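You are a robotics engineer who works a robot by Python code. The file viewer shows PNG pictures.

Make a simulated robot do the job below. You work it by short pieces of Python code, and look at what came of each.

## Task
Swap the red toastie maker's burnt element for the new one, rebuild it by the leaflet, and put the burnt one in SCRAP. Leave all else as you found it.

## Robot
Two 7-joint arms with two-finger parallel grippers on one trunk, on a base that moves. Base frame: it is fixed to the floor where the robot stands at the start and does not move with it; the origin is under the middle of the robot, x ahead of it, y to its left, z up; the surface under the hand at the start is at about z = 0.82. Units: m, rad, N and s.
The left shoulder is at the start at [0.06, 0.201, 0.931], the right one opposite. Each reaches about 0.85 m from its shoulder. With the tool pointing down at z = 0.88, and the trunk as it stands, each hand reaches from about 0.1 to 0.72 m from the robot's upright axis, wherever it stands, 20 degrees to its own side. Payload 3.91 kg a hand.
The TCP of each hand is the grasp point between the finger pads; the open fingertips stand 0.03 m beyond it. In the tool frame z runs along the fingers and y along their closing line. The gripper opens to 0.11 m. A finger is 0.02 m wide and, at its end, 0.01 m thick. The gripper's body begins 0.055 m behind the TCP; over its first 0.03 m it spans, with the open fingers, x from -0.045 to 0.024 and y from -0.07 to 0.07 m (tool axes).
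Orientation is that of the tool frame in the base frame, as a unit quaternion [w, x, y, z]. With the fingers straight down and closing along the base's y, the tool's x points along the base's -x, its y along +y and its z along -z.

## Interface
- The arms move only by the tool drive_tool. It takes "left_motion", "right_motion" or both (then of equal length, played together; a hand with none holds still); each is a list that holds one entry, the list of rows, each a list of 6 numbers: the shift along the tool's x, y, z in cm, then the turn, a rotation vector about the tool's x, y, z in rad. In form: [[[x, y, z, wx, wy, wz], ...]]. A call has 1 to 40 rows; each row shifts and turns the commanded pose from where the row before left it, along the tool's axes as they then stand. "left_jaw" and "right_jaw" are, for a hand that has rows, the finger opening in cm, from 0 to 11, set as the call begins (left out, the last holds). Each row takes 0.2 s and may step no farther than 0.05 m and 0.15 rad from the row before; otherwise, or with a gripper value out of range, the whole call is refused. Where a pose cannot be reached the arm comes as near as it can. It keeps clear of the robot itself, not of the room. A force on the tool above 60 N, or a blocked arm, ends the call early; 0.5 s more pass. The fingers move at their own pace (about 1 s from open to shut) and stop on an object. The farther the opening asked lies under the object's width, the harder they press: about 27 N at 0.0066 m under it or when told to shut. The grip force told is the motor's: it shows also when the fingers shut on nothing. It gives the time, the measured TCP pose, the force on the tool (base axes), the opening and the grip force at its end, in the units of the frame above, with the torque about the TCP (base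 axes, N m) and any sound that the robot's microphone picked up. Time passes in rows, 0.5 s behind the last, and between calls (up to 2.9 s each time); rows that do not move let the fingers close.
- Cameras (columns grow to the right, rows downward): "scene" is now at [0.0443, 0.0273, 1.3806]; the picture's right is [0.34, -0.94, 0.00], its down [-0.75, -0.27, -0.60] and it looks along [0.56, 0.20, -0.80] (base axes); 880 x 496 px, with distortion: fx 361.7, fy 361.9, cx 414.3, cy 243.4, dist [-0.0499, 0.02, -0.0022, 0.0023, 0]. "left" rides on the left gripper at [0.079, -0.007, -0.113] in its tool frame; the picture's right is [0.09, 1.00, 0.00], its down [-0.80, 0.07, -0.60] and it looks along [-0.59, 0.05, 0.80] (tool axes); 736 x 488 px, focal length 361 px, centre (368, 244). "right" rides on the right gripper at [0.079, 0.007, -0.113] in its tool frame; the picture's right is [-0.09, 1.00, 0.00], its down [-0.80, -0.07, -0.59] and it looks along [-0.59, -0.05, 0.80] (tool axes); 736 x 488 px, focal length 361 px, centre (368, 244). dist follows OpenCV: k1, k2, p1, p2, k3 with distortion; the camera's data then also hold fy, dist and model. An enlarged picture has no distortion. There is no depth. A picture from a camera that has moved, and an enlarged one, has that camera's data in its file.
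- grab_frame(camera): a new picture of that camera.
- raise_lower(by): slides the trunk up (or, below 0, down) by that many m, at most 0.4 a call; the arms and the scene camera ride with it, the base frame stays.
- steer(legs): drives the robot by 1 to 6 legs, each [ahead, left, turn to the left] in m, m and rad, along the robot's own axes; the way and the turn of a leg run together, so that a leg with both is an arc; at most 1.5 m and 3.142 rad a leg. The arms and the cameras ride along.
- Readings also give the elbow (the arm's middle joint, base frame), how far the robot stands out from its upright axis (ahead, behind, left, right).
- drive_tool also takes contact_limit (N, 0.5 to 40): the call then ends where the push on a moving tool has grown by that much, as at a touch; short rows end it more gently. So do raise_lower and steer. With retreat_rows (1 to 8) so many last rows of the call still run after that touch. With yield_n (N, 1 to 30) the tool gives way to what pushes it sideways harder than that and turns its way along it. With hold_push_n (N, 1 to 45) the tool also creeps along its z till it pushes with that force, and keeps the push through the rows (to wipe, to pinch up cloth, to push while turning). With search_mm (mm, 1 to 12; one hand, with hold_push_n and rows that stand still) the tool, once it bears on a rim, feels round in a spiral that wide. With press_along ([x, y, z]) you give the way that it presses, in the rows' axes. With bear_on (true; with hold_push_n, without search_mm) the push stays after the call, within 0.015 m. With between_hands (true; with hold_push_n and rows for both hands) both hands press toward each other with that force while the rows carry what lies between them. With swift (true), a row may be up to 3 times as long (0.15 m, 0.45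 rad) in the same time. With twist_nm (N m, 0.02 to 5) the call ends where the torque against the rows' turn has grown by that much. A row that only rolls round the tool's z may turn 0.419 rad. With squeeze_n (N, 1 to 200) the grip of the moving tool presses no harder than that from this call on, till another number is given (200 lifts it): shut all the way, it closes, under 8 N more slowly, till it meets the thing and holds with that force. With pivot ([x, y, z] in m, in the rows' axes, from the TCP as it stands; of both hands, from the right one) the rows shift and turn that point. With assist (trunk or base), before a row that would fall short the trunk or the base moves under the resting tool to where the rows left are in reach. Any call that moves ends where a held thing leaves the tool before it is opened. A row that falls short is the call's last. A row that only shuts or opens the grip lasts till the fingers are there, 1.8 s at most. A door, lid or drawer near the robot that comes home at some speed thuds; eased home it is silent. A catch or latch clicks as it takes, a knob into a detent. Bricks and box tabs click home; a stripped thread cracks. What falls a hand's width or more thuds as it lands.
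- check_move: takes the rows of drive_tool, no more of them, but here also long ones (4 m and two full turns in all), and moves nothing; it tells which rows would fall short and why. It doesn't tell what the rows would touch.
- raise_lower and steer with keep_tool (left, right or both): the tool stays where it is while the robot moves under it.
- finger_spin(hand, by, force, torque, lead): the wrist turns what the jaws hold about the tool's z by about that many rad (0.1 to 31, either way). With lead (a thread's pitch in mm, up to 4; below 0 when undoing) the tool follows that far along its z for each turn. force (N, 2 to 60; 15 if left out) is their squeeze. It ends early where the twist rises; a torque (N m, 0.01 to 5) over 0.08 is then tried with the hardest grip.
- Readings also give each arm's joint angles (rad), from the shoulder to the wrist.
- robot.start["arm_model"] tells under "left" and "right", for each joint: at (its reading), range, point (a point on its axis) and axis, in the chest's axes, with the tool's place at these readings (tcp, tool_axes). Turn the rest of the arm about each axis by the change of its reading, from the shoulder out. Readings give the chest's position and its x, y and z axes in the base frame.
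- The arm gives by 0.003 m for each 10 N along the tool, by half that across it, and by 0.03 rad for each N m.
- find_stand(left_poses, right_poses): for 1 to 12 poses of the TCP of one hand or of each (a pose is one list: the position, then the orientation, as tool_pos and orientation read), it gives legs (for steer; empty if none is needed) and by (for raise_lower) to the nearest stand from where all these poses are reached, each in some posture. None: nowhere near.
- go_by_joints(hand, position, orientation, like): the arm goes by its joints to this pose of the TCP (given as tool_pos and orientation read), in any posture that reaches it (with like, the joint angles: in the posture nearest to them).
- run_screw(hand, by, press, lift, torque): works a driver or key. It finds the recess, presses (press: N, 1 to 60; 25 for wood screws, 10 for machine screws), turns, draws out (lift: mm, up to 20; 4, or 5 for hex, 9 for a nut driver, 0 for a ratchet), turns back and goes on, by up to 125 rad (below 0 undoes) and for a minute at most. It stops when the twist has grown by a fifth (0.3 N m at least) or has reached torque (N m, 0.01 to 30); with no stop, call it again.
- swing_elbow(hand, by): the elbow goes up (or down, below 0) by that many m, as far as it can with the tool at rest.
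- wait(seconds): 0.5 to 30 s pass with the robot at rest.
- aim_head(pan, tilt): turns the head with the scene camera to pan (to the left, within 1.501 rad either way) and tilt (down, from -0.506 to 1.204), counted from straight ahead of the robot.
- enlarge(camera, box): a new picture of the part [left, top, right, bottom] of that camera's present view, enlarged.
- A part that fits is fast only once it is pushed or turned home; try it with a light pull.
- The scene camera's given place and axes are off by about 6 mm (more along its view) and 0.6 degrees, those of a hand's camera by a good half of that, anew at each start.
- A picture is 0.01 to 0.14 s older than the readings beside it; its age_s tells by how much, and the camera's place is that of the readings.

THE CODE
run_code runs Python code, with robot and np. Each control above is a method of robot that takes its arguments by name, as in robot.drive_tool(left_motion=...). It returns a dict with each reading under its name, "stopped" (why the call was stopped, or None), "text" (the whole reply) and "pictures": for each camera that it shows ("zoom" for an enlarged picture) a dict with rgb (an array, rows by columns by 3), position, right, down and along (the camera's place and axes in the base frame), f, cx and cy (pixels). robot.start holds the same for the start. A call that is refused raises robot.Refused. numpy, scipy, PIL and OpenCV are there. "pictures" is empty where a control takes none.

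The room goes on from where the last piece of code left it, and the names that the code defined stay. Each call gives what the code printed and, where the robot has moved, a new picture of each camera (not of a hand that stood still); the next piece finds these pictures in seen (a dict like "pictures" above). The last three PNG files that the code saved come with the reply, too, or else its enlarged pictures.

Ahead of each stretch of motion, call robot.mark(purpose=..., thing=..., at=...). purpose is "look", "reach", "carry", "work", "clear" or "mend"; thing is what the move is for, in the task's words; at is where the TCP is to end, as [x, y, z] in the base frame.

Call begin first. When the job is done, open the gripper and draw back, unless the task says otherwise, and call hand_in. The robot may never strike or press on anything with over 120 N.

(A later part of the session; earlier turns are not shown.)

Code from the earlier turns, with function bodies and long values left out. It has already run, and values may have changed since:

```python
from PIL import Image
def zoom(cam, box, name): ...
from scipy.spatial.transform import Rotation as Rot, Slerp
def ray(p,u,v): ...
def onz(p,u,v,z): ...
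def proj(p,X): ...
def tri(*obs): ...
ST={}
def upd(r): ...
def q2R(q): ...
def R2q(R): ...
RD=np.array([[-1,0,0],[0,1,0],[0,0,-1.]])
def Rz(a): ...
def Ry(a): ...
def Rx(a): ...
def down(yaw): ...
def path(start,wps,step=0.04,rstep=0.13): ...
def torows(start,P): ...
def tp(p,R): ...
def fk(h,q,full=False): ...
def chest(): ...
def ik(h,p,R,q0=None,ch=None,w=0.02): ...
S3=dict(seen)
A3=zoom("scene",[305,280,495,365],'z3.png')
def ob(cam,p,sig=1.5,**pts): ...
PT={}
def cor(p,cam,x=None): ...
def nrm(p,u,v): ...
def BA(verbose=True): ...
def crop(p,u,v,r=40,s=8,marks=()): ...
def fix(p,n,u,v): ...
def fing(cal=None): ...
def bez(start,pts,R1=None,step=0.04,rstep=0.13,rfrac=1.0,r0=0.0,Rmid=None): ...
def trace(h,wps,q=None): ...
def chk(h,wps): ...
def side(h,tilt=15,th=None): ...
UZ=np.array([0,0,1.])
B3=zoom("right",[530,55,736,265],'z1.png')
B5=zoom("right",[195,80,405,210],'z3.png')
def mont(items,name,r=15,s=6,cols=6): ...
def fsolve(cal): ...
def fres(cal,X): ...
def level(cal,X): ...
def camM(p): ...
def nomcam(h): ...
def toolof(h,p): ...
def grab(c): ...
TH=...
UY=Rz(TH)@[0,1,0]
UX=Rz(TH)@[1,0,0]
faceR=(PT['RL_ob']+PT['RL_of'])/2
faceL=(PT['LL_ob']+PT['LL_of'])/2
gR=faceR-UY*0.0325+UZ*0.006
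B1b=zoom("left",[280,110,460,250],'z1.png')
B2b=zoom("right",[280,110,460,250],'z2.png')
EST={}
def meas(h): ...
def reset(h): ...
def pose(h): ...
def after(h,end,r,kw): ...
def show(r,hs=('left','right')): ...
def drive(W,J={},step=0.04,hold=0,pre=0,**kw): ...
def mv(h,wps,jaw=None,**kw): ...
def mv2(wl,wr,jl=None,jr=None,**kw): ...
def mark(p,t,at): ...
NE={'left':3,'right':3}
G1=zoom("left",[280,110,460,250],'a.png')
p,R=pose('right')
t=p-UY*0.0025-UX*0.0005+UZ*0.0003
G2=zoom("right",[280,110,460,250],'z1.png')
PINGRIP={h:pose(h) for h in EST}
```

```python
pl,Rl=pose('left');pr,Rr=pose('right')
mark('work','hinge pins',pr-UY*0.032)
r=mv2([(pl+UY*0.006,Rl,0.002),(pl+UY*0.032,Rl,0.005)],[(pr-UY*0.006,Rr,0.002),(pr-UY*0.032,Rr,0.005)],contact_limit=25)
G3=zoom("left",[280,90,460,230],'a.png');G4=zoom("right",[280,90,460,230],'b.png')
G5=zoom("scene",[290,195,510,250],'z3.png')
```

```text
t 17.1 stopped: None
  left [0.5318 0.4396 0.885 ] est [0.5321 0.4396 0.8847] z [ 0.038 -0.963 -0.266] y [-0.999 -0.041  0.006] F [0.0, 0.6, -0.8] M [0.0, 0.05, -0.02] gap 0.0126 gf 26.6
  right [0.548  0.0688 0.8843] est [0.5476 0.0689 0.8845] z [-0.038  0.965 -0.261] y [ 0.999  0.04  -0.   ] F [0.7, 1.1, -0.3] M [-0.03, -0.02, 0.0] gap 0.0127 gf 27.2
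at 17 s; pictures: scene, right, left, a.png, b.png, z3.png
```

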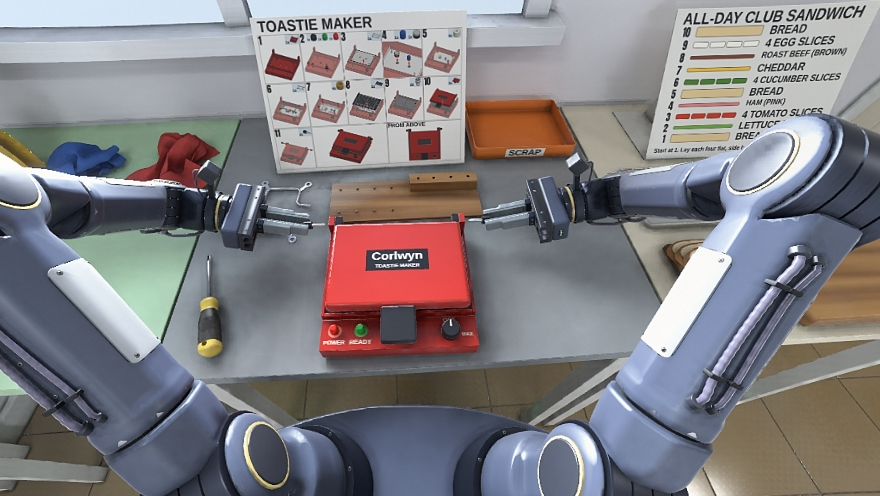

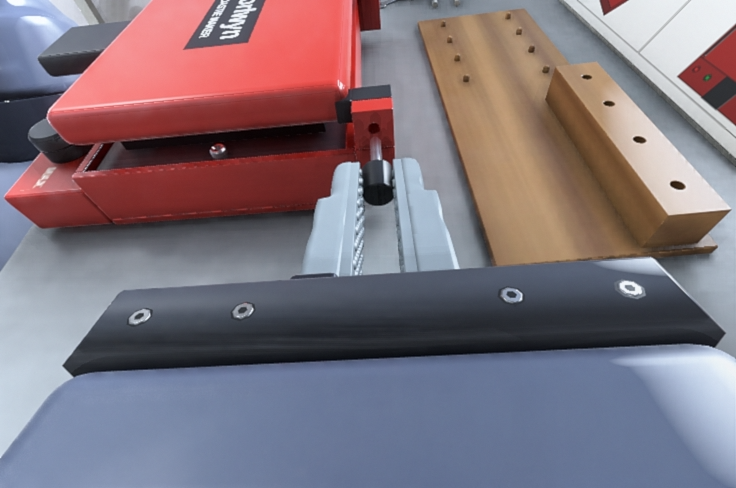

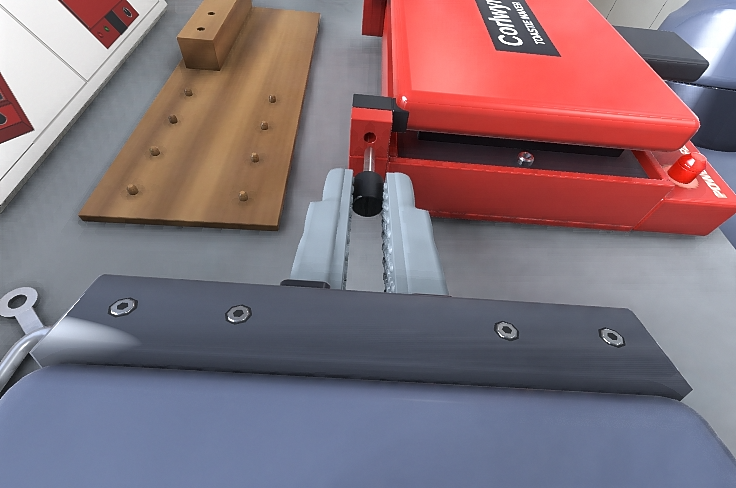

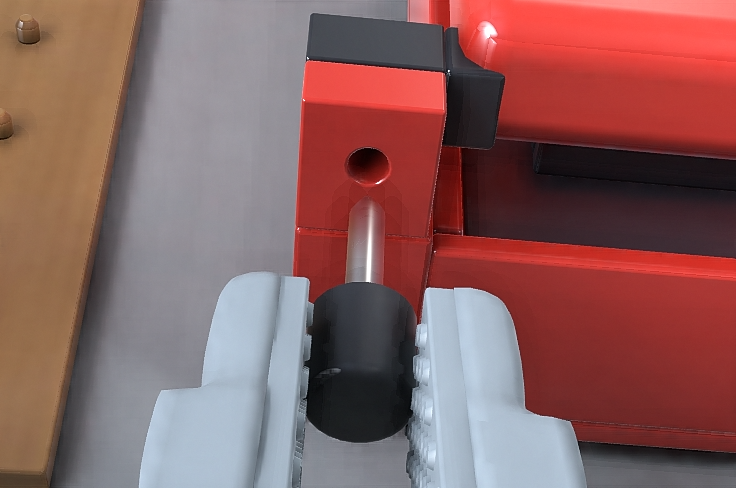

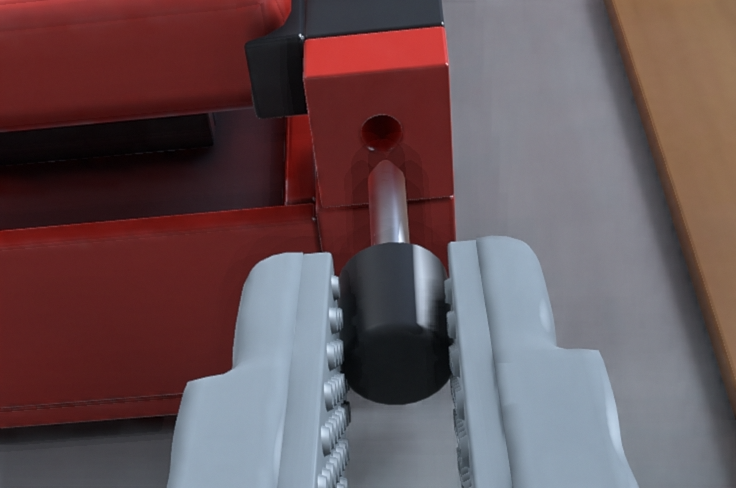

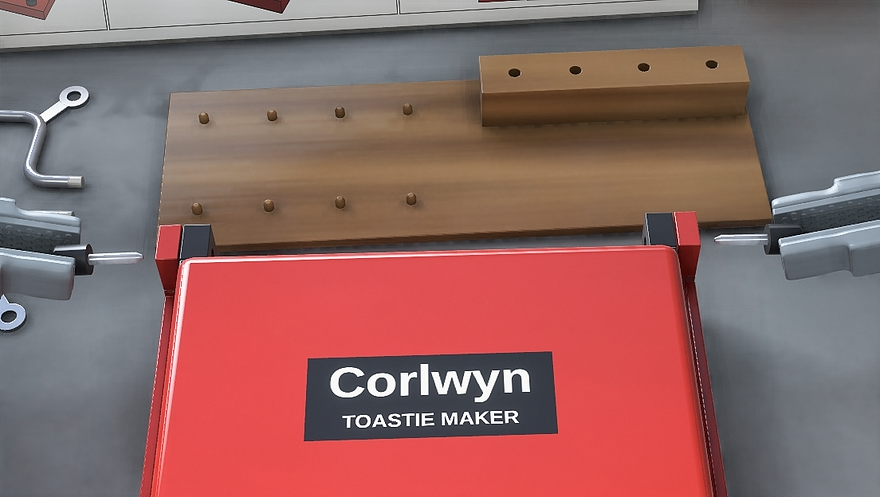

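```python
for n,w,u,v in(('h1',24,380,68),('h2',26.5,429,129.5),('h3',31,496,212.5),('h4',37,579,316)):
    p=cor(B3,'right');print(n,np.linalg.norm(onz(p,u-w/2,v,.8523)-onz(p,u+w/2,v,.8523)))
g5=cor(G5,'scene')
print('tips',onz(g5,143,257,.879),onz(g5,714,238,.879),'head',onz(g5,88,259,.879),onz(g5,768,240,.879))
print('holeL',tri((cor(G3,'left'),368,166),(g5,*proj(g5,faceL))),'holeR',tri((cor(G4,'right'),381,133),(g5,*proj(g5,faceR))))
PIN={}
for h,f,s in(('left',faceL,-1),('right',faceR,1)):
    P,R=PINGRIP[h];ax=R.T@(UY*s);b=R.T@(f-P);b[1]=0;PIN[h]=(b,ax);print(h,'head base',b,'axis',ax)
for h,G in(('left',G3),('right',G4)):
    P,R=toolof(h,G);b,ax=PIN[h];print(h,[proj(cor(G,h),P+R@(b+ax*L)).round(1) for L in(-0.015,0,0.022,0.024,0.032)])
mont([('Ltip',G3,368,199),('Lhole',G3,368,166),('Rtip',G4,386,160),('Rhole',G4,381,133)],'z1.png',r=30,s=4,cols=4)
```

```text
h1 0.006440788130545849
h2 0.006502236581806158
h3 0.0068199509140135
h4 0.007216135390400858
tips [0.5348 0.3828 0.879 ] [0.5478 0.1269 0.879 ] head [0.5335 0.4071 0.879 ] [0.5468 0.1026 0.879 ]
holeL (array([0.5349, 0.3746, 0.8793]), [0.0, 0.0]) holeR (array([0.5446, 0.1354, 0.8783]), [0.0004, 0.0004])
left head base [0.0031 0.     0.0333] axis [0.2605 0.0005 0.9655]
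right head base [0.0037 0.     0.0351] axis [0.2596 0.0003 0.9657]
left [array([359.3, 402.7]), array([362.6, 317.8]), array([366.9, 209.7]), array([367.2, 200.7]), array([368.6, 166. ])]
right [array([397. , 357.5]), array([393.1, 274.6]), array([388.2, 169. ]), array([387.8, 160.2]), array([386.3, 126.3])]
at 17 s; pictures: z1.png
```

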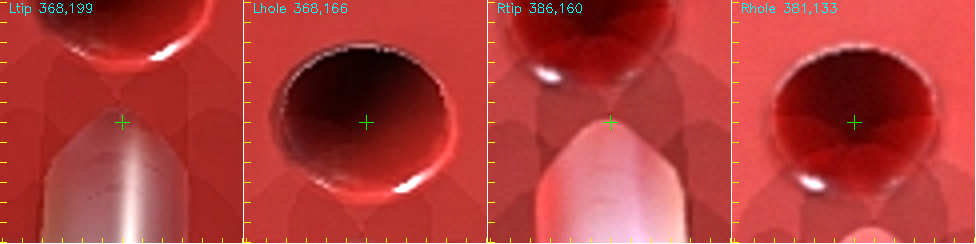

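```python
RB=Rz(4)@Ry(-15)@RD
def pinpose(h,hole,up): return PT[hole]+UZ*up-RB@PIN[h][0]
t=pinpose('right','h4',0.031)
w=bez(pose('right'),[[0.56,0.02,0.95],t+[-0.01,-0.01,0.08],t],RB,rfrac=0.88)
trace('right',w);chk('right',w)
mark('carry','right hinge pin',t)
r=mv('right',w)
H1=zoom("right",[280,90,460,230],'z1.png');H2=zoom("scene",[420,140,520,200],'z2.png')
```

```text
right end q [-0.43  0.72 -0.24  1.23 -0.26  1.04  0.26] worst 0
right 19 every row is in reach
t 22.0 stopped: None
  right [0.6845 0.1111 0.9186] est [0.6844 0.1122 0.9181] z [ 0.261  0.016 -0.965] y [-0.067  0.998 -0.002] F [0.4, 0.1, 0.5] M [0.0, 0.01, 0.0] gap 0.0127 gf 26.9
at 22 s; pictures: scene, right, z1.png, z2.png
```

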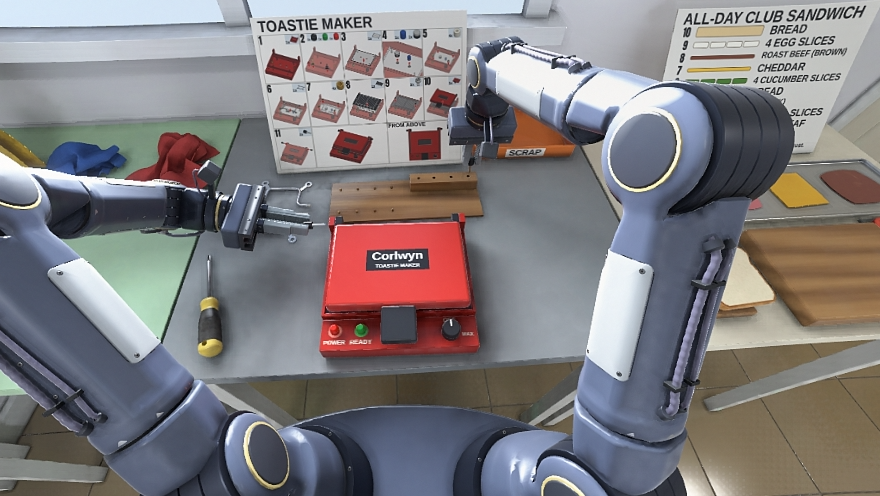

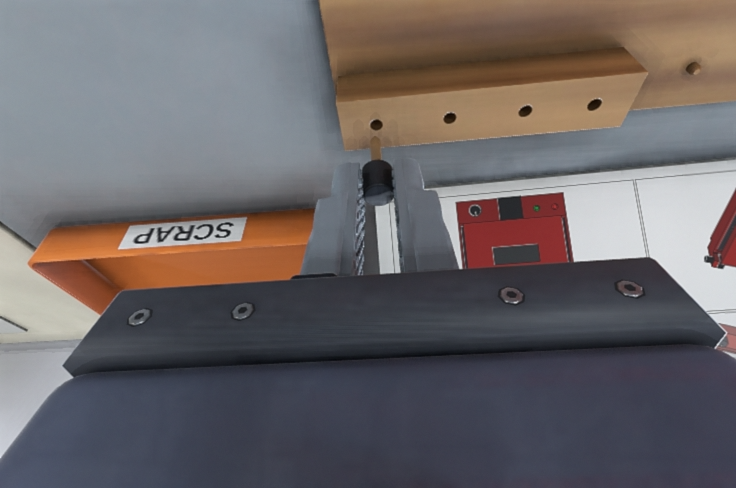

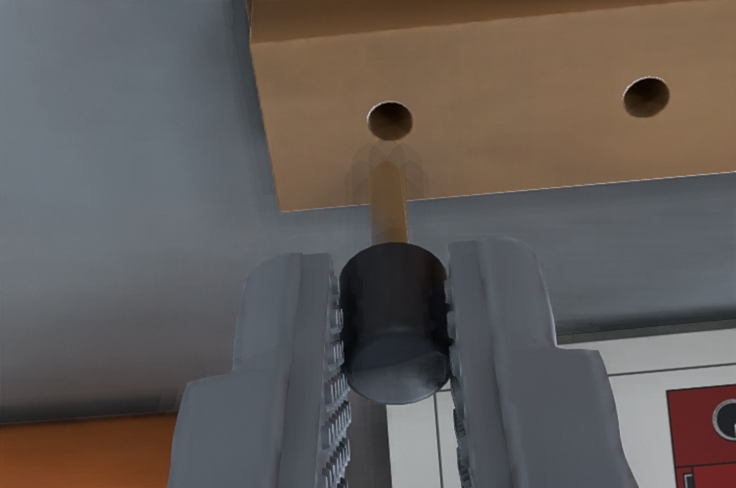

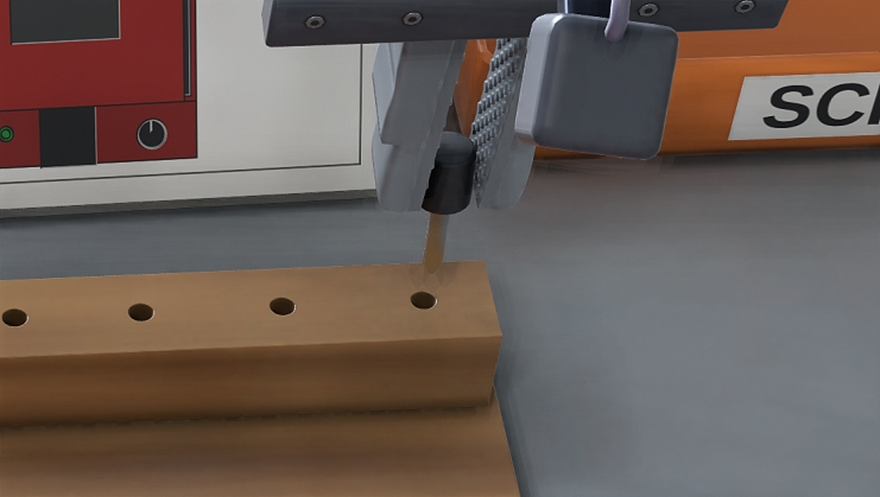

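```python
a,b=cor(H1,'right'),cor(H2,'scene')
tip,e1=tri((a,386,160),(b,432,274));ho,e2=tri((a,390,121),(b,423,300));print(tip,e1,ho,e2,ho-tip)
print('on plane',onz(a,390,121,.8523)-onz(a,386,160,.8593))
d=onz(a,390,121,.8523)-onz(a,386,160,.8593);d[2]=0;d=d*0.7;d[1]+=0.0004
p,R=pose('right')
mark('carry','right hinge pin',p+d-UZ*0.031)
r=mv('right',[(p+d-UZ*0.005,R,0.005),(p+d-UZ*0.0305,R,0.005)],contact_limit=5)
H3=zoom("right",[280,90,460,230],'z1.png');H4=zoom("scene",[420,140,520,200],'z2.png')
```

```text
[0.6899 0.1114 0.8608] [0.0001, 0.0001] [0.6899 0.1124 0.8518] [0.0003, 0.0003] [ 0.0001  0.001  -0.009 ]
on plane [-0.0015  0.0008 -0.007 ]
t 24.0 stopped: None
  right [0.6834 0.1097 0.8878] est [0.6834 0.1128 0.8876] z [ 0.26   0.015 -0.965] y [-0.064  0.998 -0.002] F [0.1, 1.5, -0.2] M [0.03, -0.02, 0.01] gap 0.0127 gf 26.7
at 24 s; pictures: scene, right, z1.png, z2.png
```

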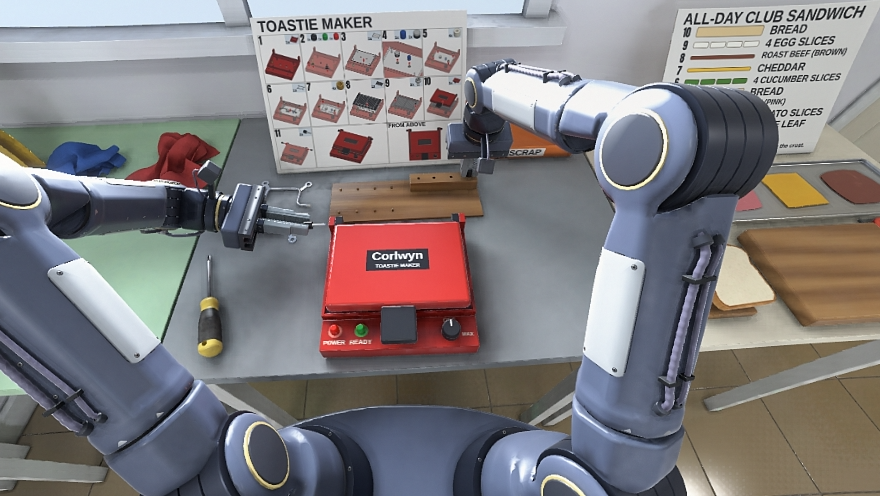

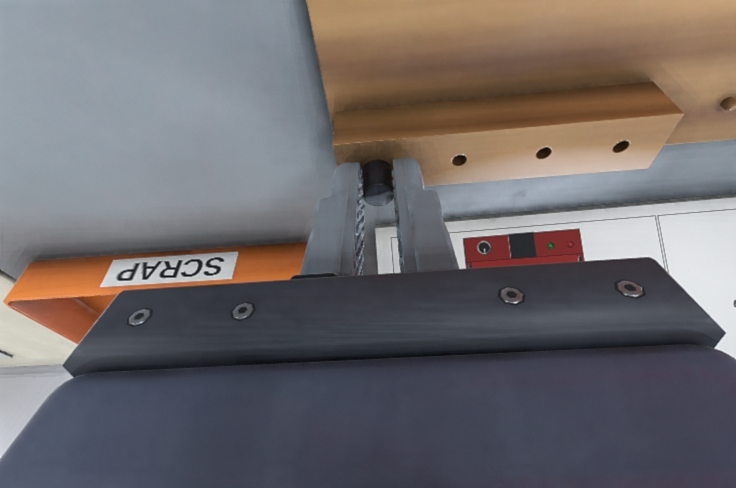

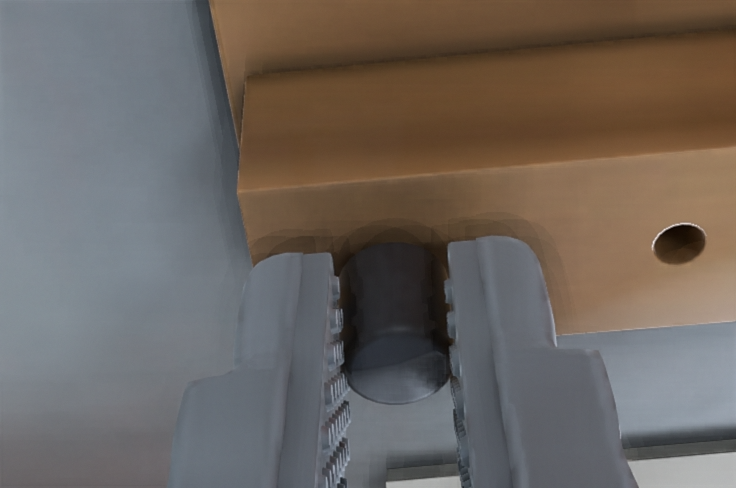

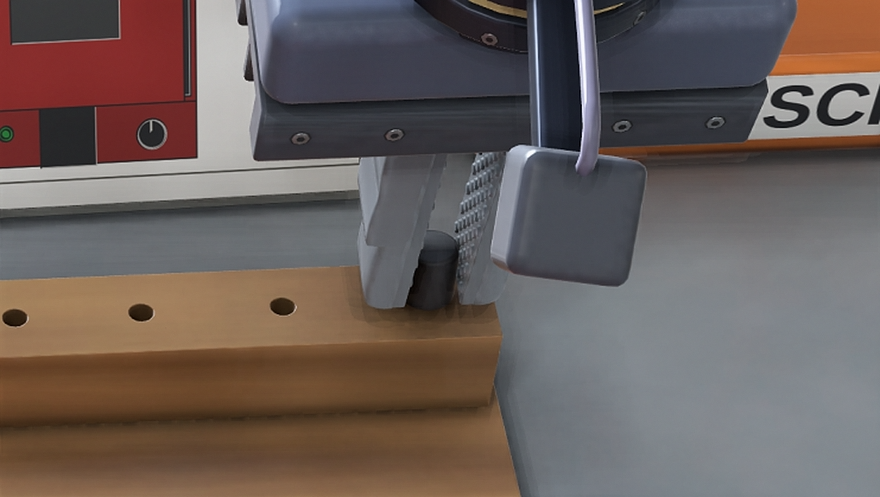

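```python
PINPARK={'right':pose('right')}
K1=zoom("left",[600,10,736,110],'z1.png');K2=zoom("scene",[360,290,440,355],'z2.png')
K3=zoom("left",[380,60,736,240],'z3.png')
```

```text
at 24 s; pictures: z1.png, z2.png, z3.png
```

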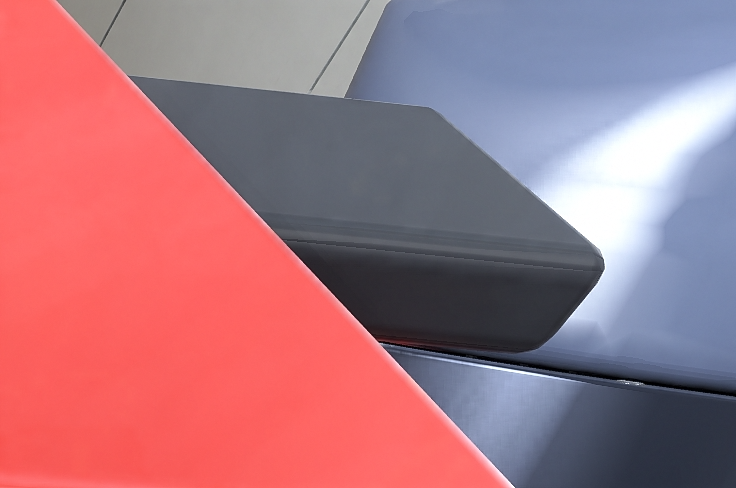

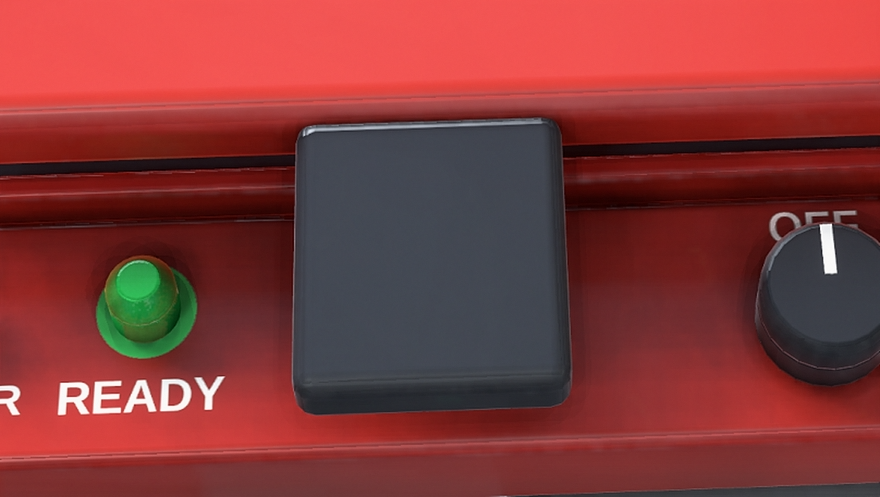

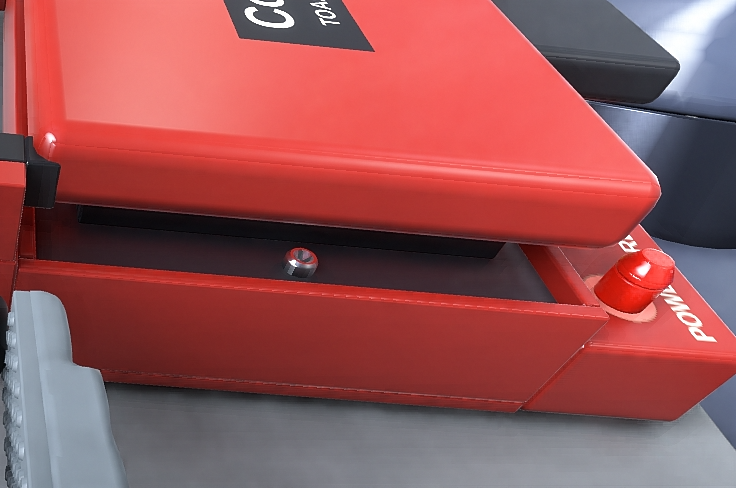

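```python
k1,k2,k3=cor(K1,'left'),cor(K2,'scene'),cor(K3,'left')
print('hFL',tri((k1,603,256),(k2,294,384)),'hFR',tri((k1,434,106),(k2,571,374)))
print('hFLbot',tri((k1,545,352),(k2,300,414)))
for z in(0.885,0.888):print(onz(k2,298,130,z),onz(k2,560,122,z),onz(k2,294,384,z),onz(k2,571,374,z))
print('scR',tri((cor(B5,'right'),102,272),(cor(S3['right'],'right'),512,115)))
print('scL',tri((k3,301,256),(cor(S3['left'],'left'),13,199)))
print('lidFL top',tri((k3,660,183),(cor(A3,'scene'),98,163)))
print('base bottom',[onz(k3,*uv,0.82) for uv in((520,411),(675,421),(105,381))])
```

```text
hFL (array([0.3167, 0.2703, 0.8927]), [0.0008, 0.0008]) hFR (array([0.3179, 0.2204, 0.8927]), [0.0005, 0.0005])
hFLbot (array([0.3152, 0.2706, 0.8801]), [0.0, 0.0])
[0.3711 0.2738 0.885 ] [0.3731 0.2221 0.885 ] [0.3191 0.2716 0.885 ] [0.3213 0.22   0.885 ]
[0.3696 0.2735 0.888 ] [0.3716 0.2221 0.888 ] [0.3179 0.2713 0.888 ] [0.3201 0.22   0.888 ]
scR (array([0.4528, 0.1473, 0.8644]), [0.0011, 0.0011])
scL (array([0.4445, 0.352 , 0.8629]), [0.0001, 0.0001])
lidFL top (array([0.369 , 0.3541, 0.8964]), [0.0011, 0.0011])
base bottom [array([0.356 , 0.3604, 0.82  ]), array([0.303 , 0.3572, 0.82  ]), array([0.4908, 0.3672, 0.82  ])]
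at 24 s; pictures: none, as the robot has not moved
```

```python
p,R=pose('right')
mark('clear','right hinge pin',p+UZ*0.035)
r=mv('right',[(p+UZ*0.035,R,0.018)],jaw=2.6,pre=3)
gH=np.array([0.3565,0.247,0.906]);RH=down(TH)
w=bez(pose('right'),[[0.62,0.13,1.03],gH+[0.0,0,0.14],gH+UZ*0.03],RH,rfrac=0.7)
mark('reach','lid',gH)
r=mv('right',w,jaw=7.2)
L1=zoom("right",[220,60,540,280],'z1.png')
```

```text
t 25.9 stopped: None
  right [0.6829 0.113  0.9232] est [0.6833 0.1128 0.9227] z [ 0.26   0.016 -0.965] y [-0.067  0.998 -0.001] F [0.2, 0.7, -0.3] M [-0.03, 0.03, 0.01] gap 0.0265 gf 0.1
t 28.6 stopped: None
  right [0.3529 0.2469 0.9349] est [0.3561 0.247  0.9359] z [ 0.002 -0.003 -1.   ] y [-0.032  0.999 -0.003] F [-0.1, -0.1, 0.5] M [-0.02, 0.02, 0.03] gap 0.0722 gf 0.2
at 29 s; pictures: scene, right, z1.png
```

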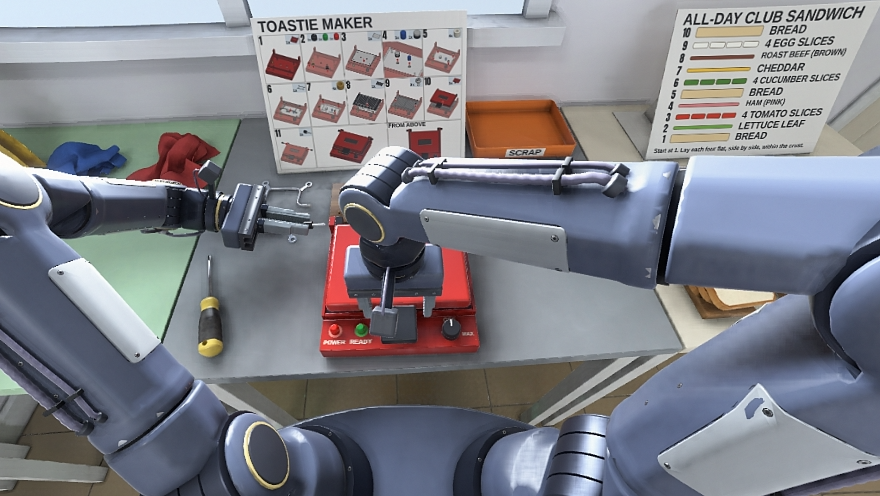

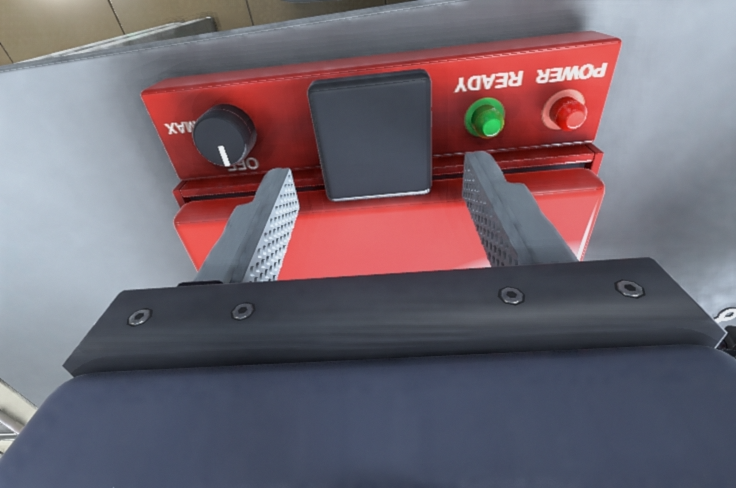

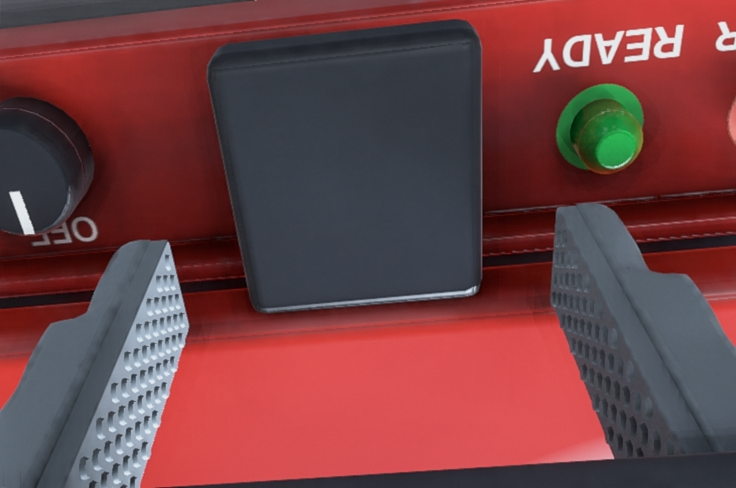

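```python
def intool(h,p,u,v,z):
    P,R=toolof(h,p);X=onz(cor(p,h),u,v,z);return X,R.T@(X-P)
for uv in((207,70),(482,35),(254,311),(481,293)):print(intool('right',L1,*uv,0.891))
print(toolof('right',L1)[0],ST['right_tool_pos'],chest()[1]@fk('right',ST['right_joint angles'])[0]+chest()[0],ST['chest position'],ST['robot x, y, heading'])
s=cor(seen['right'],'right')
for n in('tFL','tFR','lampR','lampG','knobI'):print(n,proj(s,PT[n]))
```

```text
(array([0.3168, 0.2206, 0.891 ]), array([ 0.0365, -0.0261,  0.0436]))
(array([0.3138, 0.2711, 0.891 ]), array([0.0379, 0.0245, 0.0435]))
(array([0.3683, 0.2227, 0.891 ]), array([-0.015 , -0.0256,  0.0437]))
(array([0.3666, 0.2732, 0.891 ]), array([-0.0149,  0.0249,  0.0436]))
[0.3524 0.2479 0.9346] [0.3538, 0.2453, 0.9353] [0.3511 0.2445 0.9351] [0.0807, 0.2224, 0.9306] [0.081, 0.2203, -0.005]
tFL [619.4835  45.98  ]
tFR [142.3412  99.9798]
lampR [575.0657 123.9236]
lampG [491.6414 132.0554]
knobI [224.0039 150.9023]
at 29 s; pictures: none, as the robot has not moved
```

```python
p,R=pose('right');t=p+R@[-0.0025,-0.0006,0.030]
mark('reach','lid',t)
r=mv('right',[(t,R,0.015)])
r=mv('right',[],jaw=0,hold=1)
LIDGRIP=pose('right');LG0=grab('right');LL0=grab('left');LZ0=zoom("left",[320,70,560,220],'a.png');LS0=grab('scene');LRZ0=zoom("right",[100,40,700,280],'b.png')
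mark('carry','lid',t+UZ*0.012)
r=mv('right',[(t+UZ*0.012,R,0.004)],contact_limit=12,hold=3)
```

```text
t 29.5 stopped: None
  right [0.3577 0.2462 0.906 ] est [0.3585 0.2464 0.9059] z [ 0.003 -0.002 -1.   ] y [-0.033  0.999 -0.002] F [-0.1, -0.1, 0.0] M [-0.01, -0.03, 0.01] gap 0.0722 gf 0.2
t 30.9 stopped: None
  right [0.3575 0.246  0.9058] est [0.3584 0.2464 0.9059] z [ 0.001 -0.003 -1.   ] y [-0.034  0.999 -0.003] F [0.1, 0.8, -0.5] M [0.01, -0.04, 0.01] gap 0.0521 gf 27.1
  >> left_mean force: [-0.21, 0.05, 0.01]
  >> right_mean force: [0.21, 0.39, -0.16]
t 32.3 stopped: None
  right [0.358  0.2458 0.9158] est [0.3586 0.2465 0.9179] z [-0.009 -0.001 -1.   ] y [-0.042  0.999 -0.001] F [4.2, 1.2, -5.8] M [-0.08, 0.28, 0.21] gap 0.0517 gf 26.2
  >> left_mean force: [-0.37, -0.34, 0.06]
  >> right_mean force: [2.89, 0.54, -5.72]
at 32 s; pictures: scene, right, a.png, b.png
```

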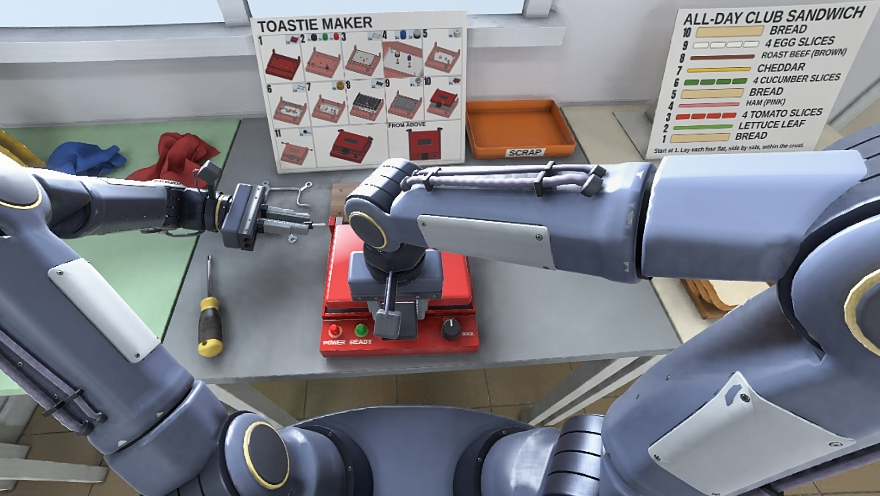

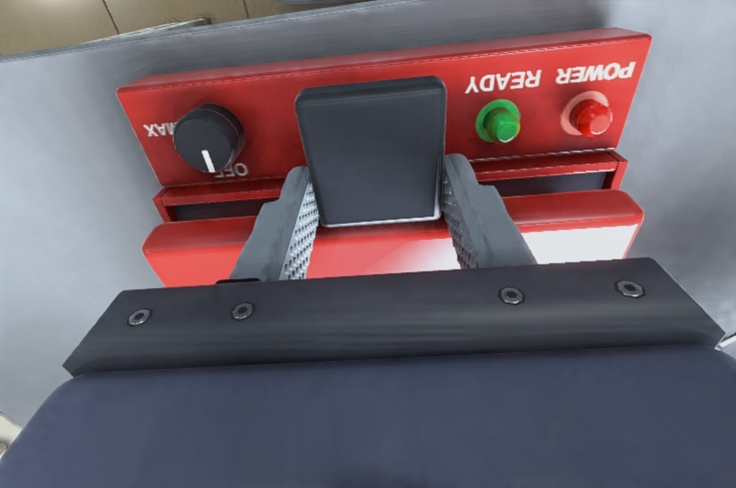

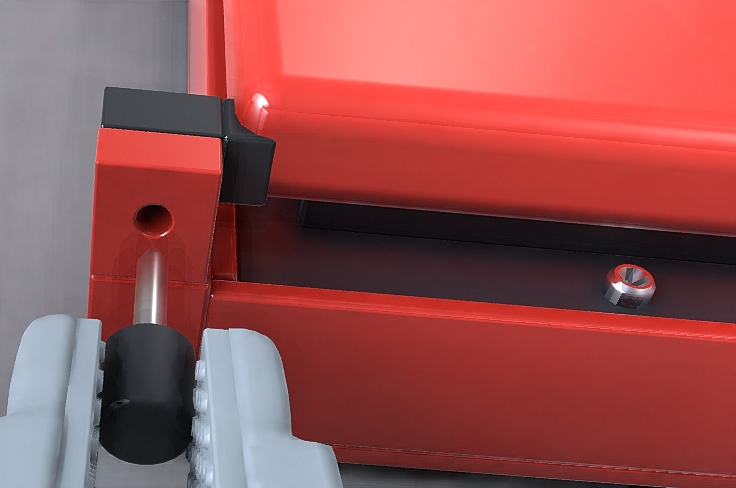

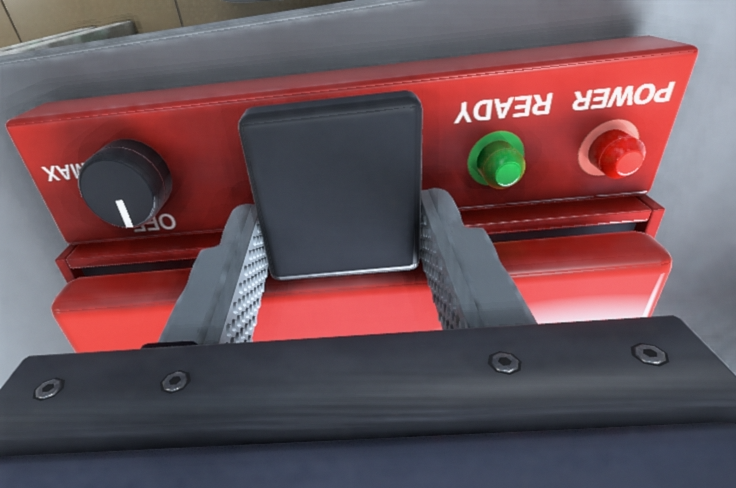

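```python
LL1=grab('left');LZ1=zoom("left",[320,70,560,220],'z1.png');Image.fromarray(LL1['rgb']).save('z2.png')
LRZ1=zoom("right",[100,40,700,280],'z3.png')
```

```text
at 32 s; pictures: z1.png, z2.png, z3.png
```

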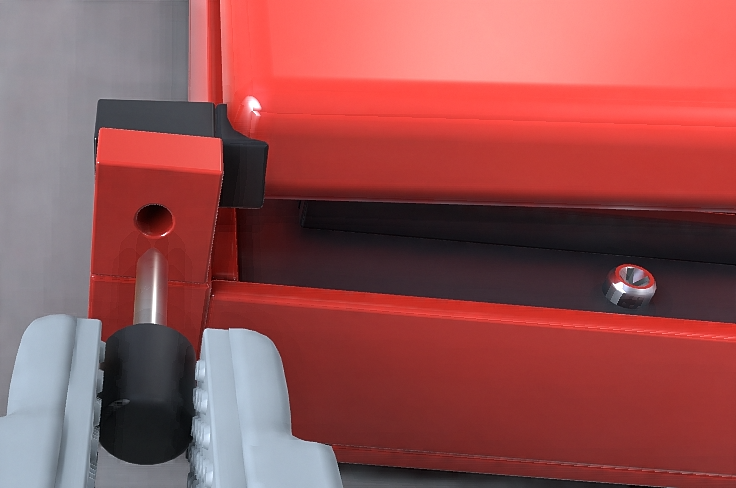

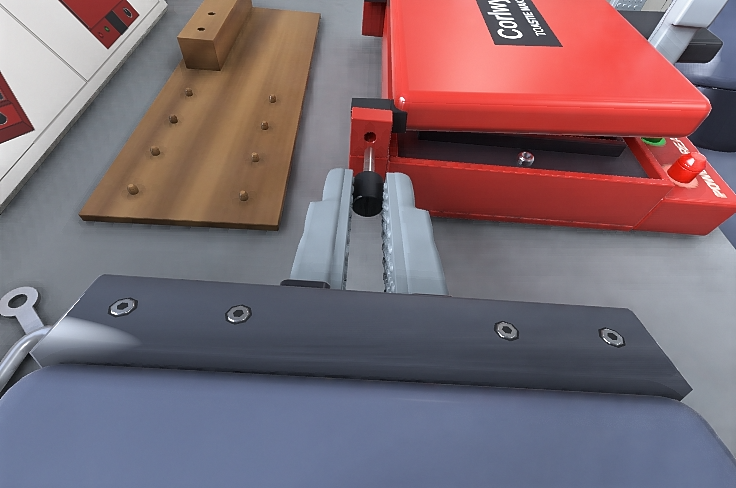

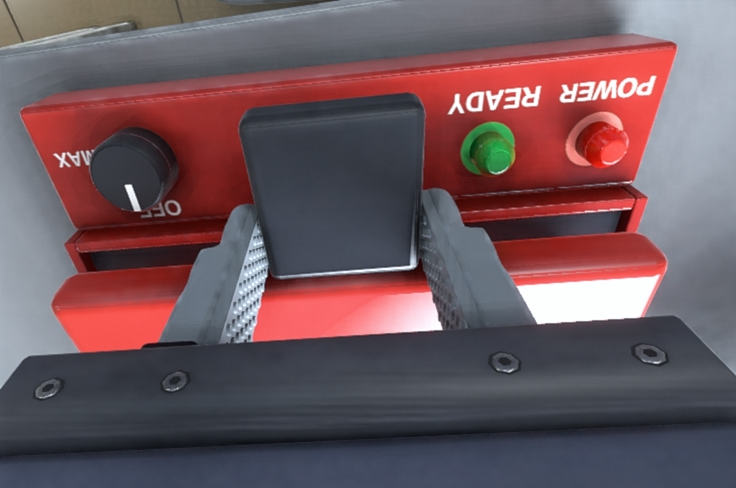

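```python
p,R=pose('right');t=LIDGRIP[0]+UZ*0.0005
mark('mend','lid',t)
r=mv('right',[(t,R,0.004)])
mark('clear','lid',[0.455,0.05,0.95])
RR=down(90+TH);RL=down(-90+TH)
w=[(t+UZ*0.035,R,0.018)]+bez((t+UZ*0.035,R),[[0.37,0.24,0.98],[0.44,0.10,0.98],[0.455,0.06,0.945]],RR)
r=mv('right',w,jaw=8.5,pre=3)
t=pinpose('left','h3',0.031)
w=bez(pose('left'),[[0.54,0.50,0.98],t+[-0.05,0.05,0.12],t],RB,rfrac=0.8)
trace('left',w);chk('left',w)
```

```text
t 33.2 stopped: None
  right [0.3577 0.2466 0.9063] est [0.3584 0.2464 0.9064] z [ 0.01  0.   -1.  ] y [-0.038  0.999  0.   ] F [-2.7, -0.3, 0.6] M [0.02, -0.34, -0.01] gap 0.0519 gf 26.6
t 37.9 stopped: None
  right [0.4555 0.0588 0.9437] est [0.4551 0.0599 0.9448] z [-0.004  0.001 -1.   ] y [-0.999 -0.041  0.004] F [-0.4, -0.1, -0.5] M [0.0, 0.01, 0.03] gap 0.0849 gf 0.1
left end q [-0.6   1.03 -0.04  0.86 -0.44  1.26  0.74] worst 0
left 20 every row is in reach
at 38 s; pictures: scene, right
```

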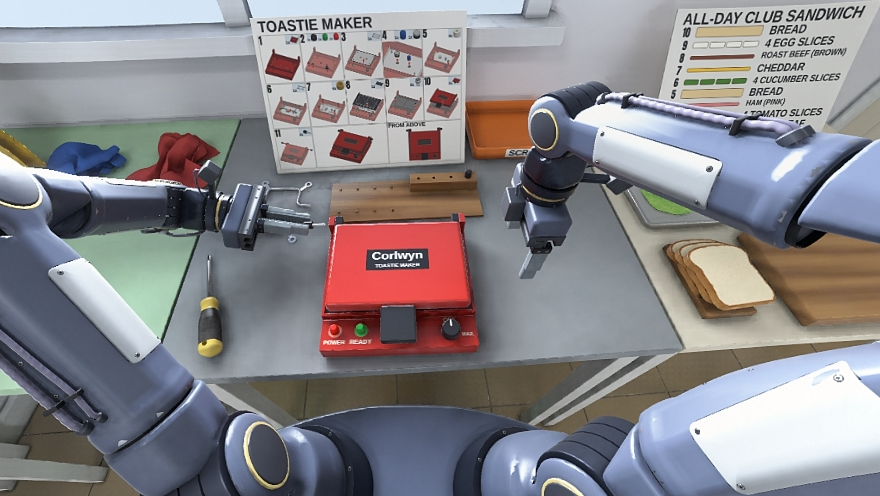

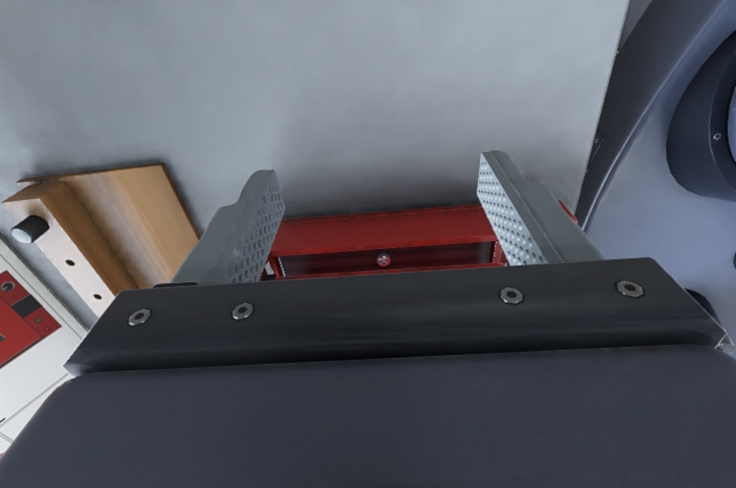

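```python
LZ2=zoom("left",[320,70,560,220],'a.png');LS2=zoom("scene",[305,205,495,365],'b.png')
mark('carry','left hinge pin',t)
r=mv('left',w)
H1=zoom("left",[280,90,460,230],'z1.png');H2=zoom("scene",[400,140,500,200],'z2.png')
```

```text
t 42.5 stopped: None
  left [0.6821 0.1467 0.9161] est [0.6817 0.1479 0.9162] z [ 0.253  0.02  -0.967] y [-0.076  0.997  0.001] F [0.0, 0.3, 0.7] M [0.02, -0.01, 0.0] gap 0.0126 gf 26.9
at 43 s; pictures: scene, left, b.png, z1.png, z2.png
```

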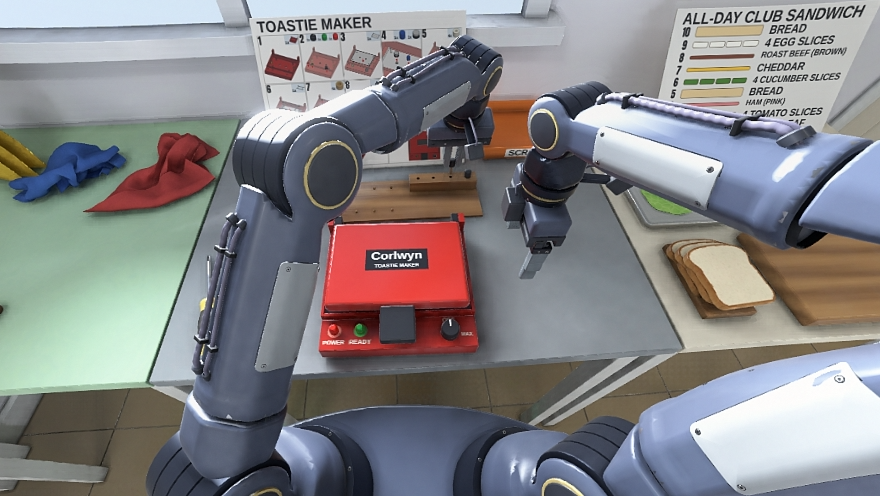

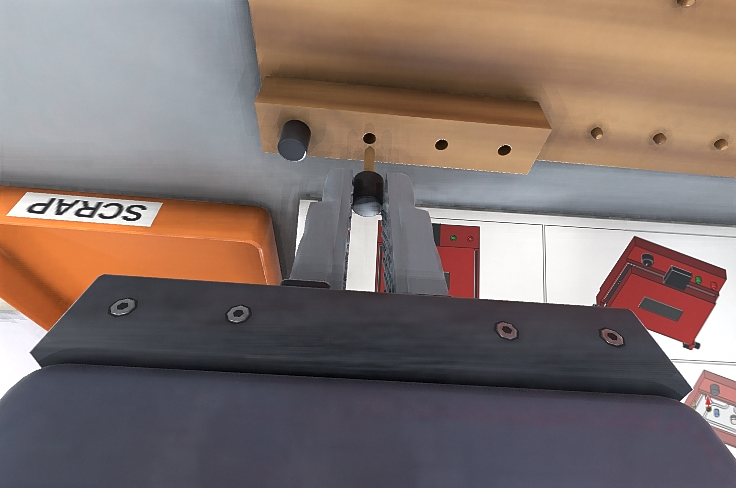

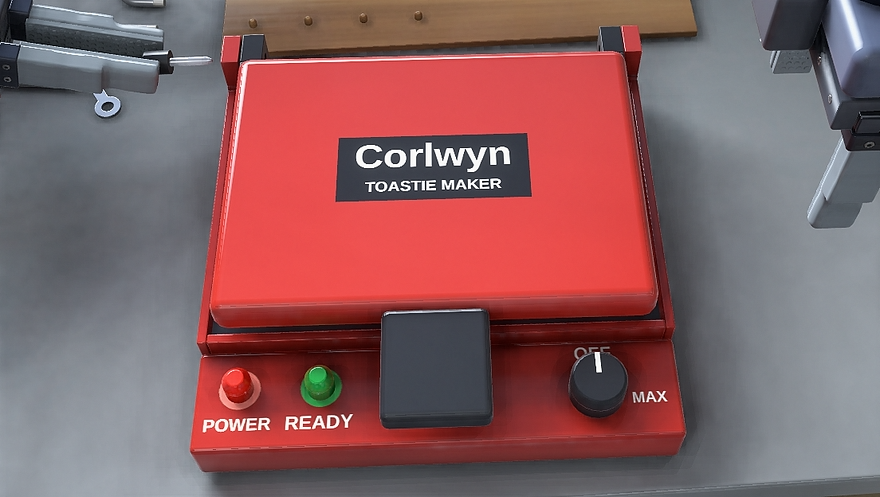

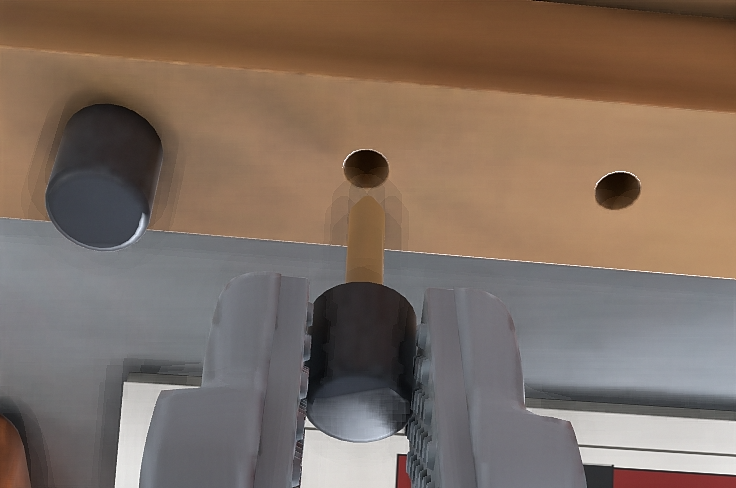

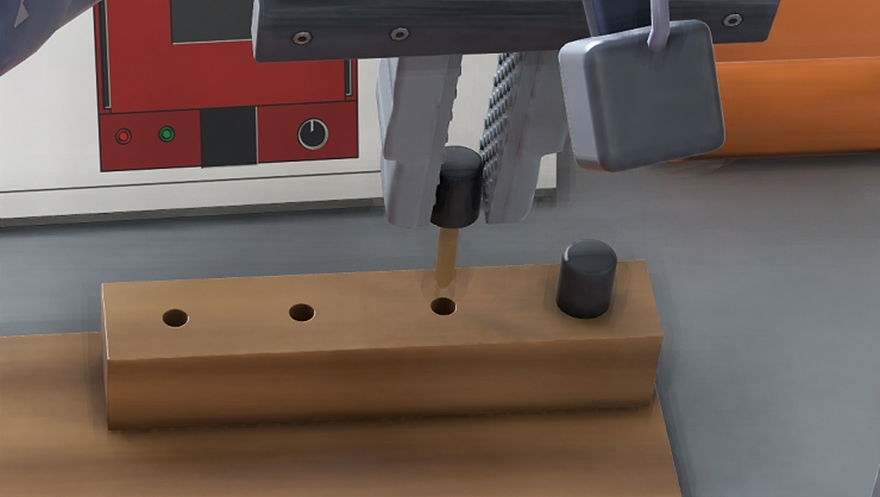

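```python
p,R=pose('left');d=np.array([-0.0002,-0.0002,0])
mark('carry','left hinge pin',p+d-UZ*0.030)
r=mv('left',[(p+d-UZ*0.030,R,0.005)],contact_limit=5)
PINPARK['left']=pose('left')
H3L=zoom("left",[280,90,460,230],'z1.png')
s=cor(LS2,'scene')
C0=(faceL+faceR)/2;C0[2]=0
def toT(X): return Rz(-TH)@(np.array(X)-C0)
def frT(x,y,z): return Rz(TH)@np.array([x,y,z])+C0
for uv in((210,305),(238,75),(658,290),(626,65),(430,309),(430,56)):print(uv,toT(onz(s,*uv,0.892)))
print('lugs',toT(PT['LL_ib']),toT(PT['RL_ib']),'panel',toT(PT['tFL']),toT(PT['tFR']))
z=cor(LZ0,'left')
def onTy(p,u,v,y):
    o,d=ray(p,u,v);o=toT(o);d=Rz(-TH)@d;return o+d*(y-o[1])/d[1]
print('lid bottom',onTy(z,500,215,0.107),'wall top',onTy(z,500,315,0.120),'frame bottom',onTy(z,500,247,0.085),'screw',onTy(z,632,276,0.102))
```

```text
t 44.7 stopped: None
  left [0.6835 0.1465 0.8863] est [0.6817 0.1476 0.8862] z [ 0.253  0.02  -0.967] y [-0.076  0.997  0.001] F [-0.2, -0.4, 1.3] M [-0.04, -0.02, -0.01] gap 0.0126 gf 27.0
(210, 305) [-0.1639  0.1078  0.892 ]
(238, 75) [-0.0221  0.108   0.892 ]
(658, 290) [-0.163  -0.1091  0.892 ]
(626, 65) [-0.0217 -0.1091  0.892 ]
(430, 309) [-0.1695  0.0019  0.892 ]
(430, 56) [-0.0117  0.001   0.892 ]
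lugs [0.0098 0.1099 0.8892] [ 0.0099 -0.11    0.8892] panel [-0.2206  0.119   0.851 ] [-0.2192 -0.1211  0.8509]
lid bottom [-0.0592  0.107   0.8772] wall top [-0.0607  0.12    0.8661] frame bottom [-0.0704  0.085   0.8553] screw [-0.0899  0.102   0.8635]
at 45 s; pictures: scene, left, z1.png
```

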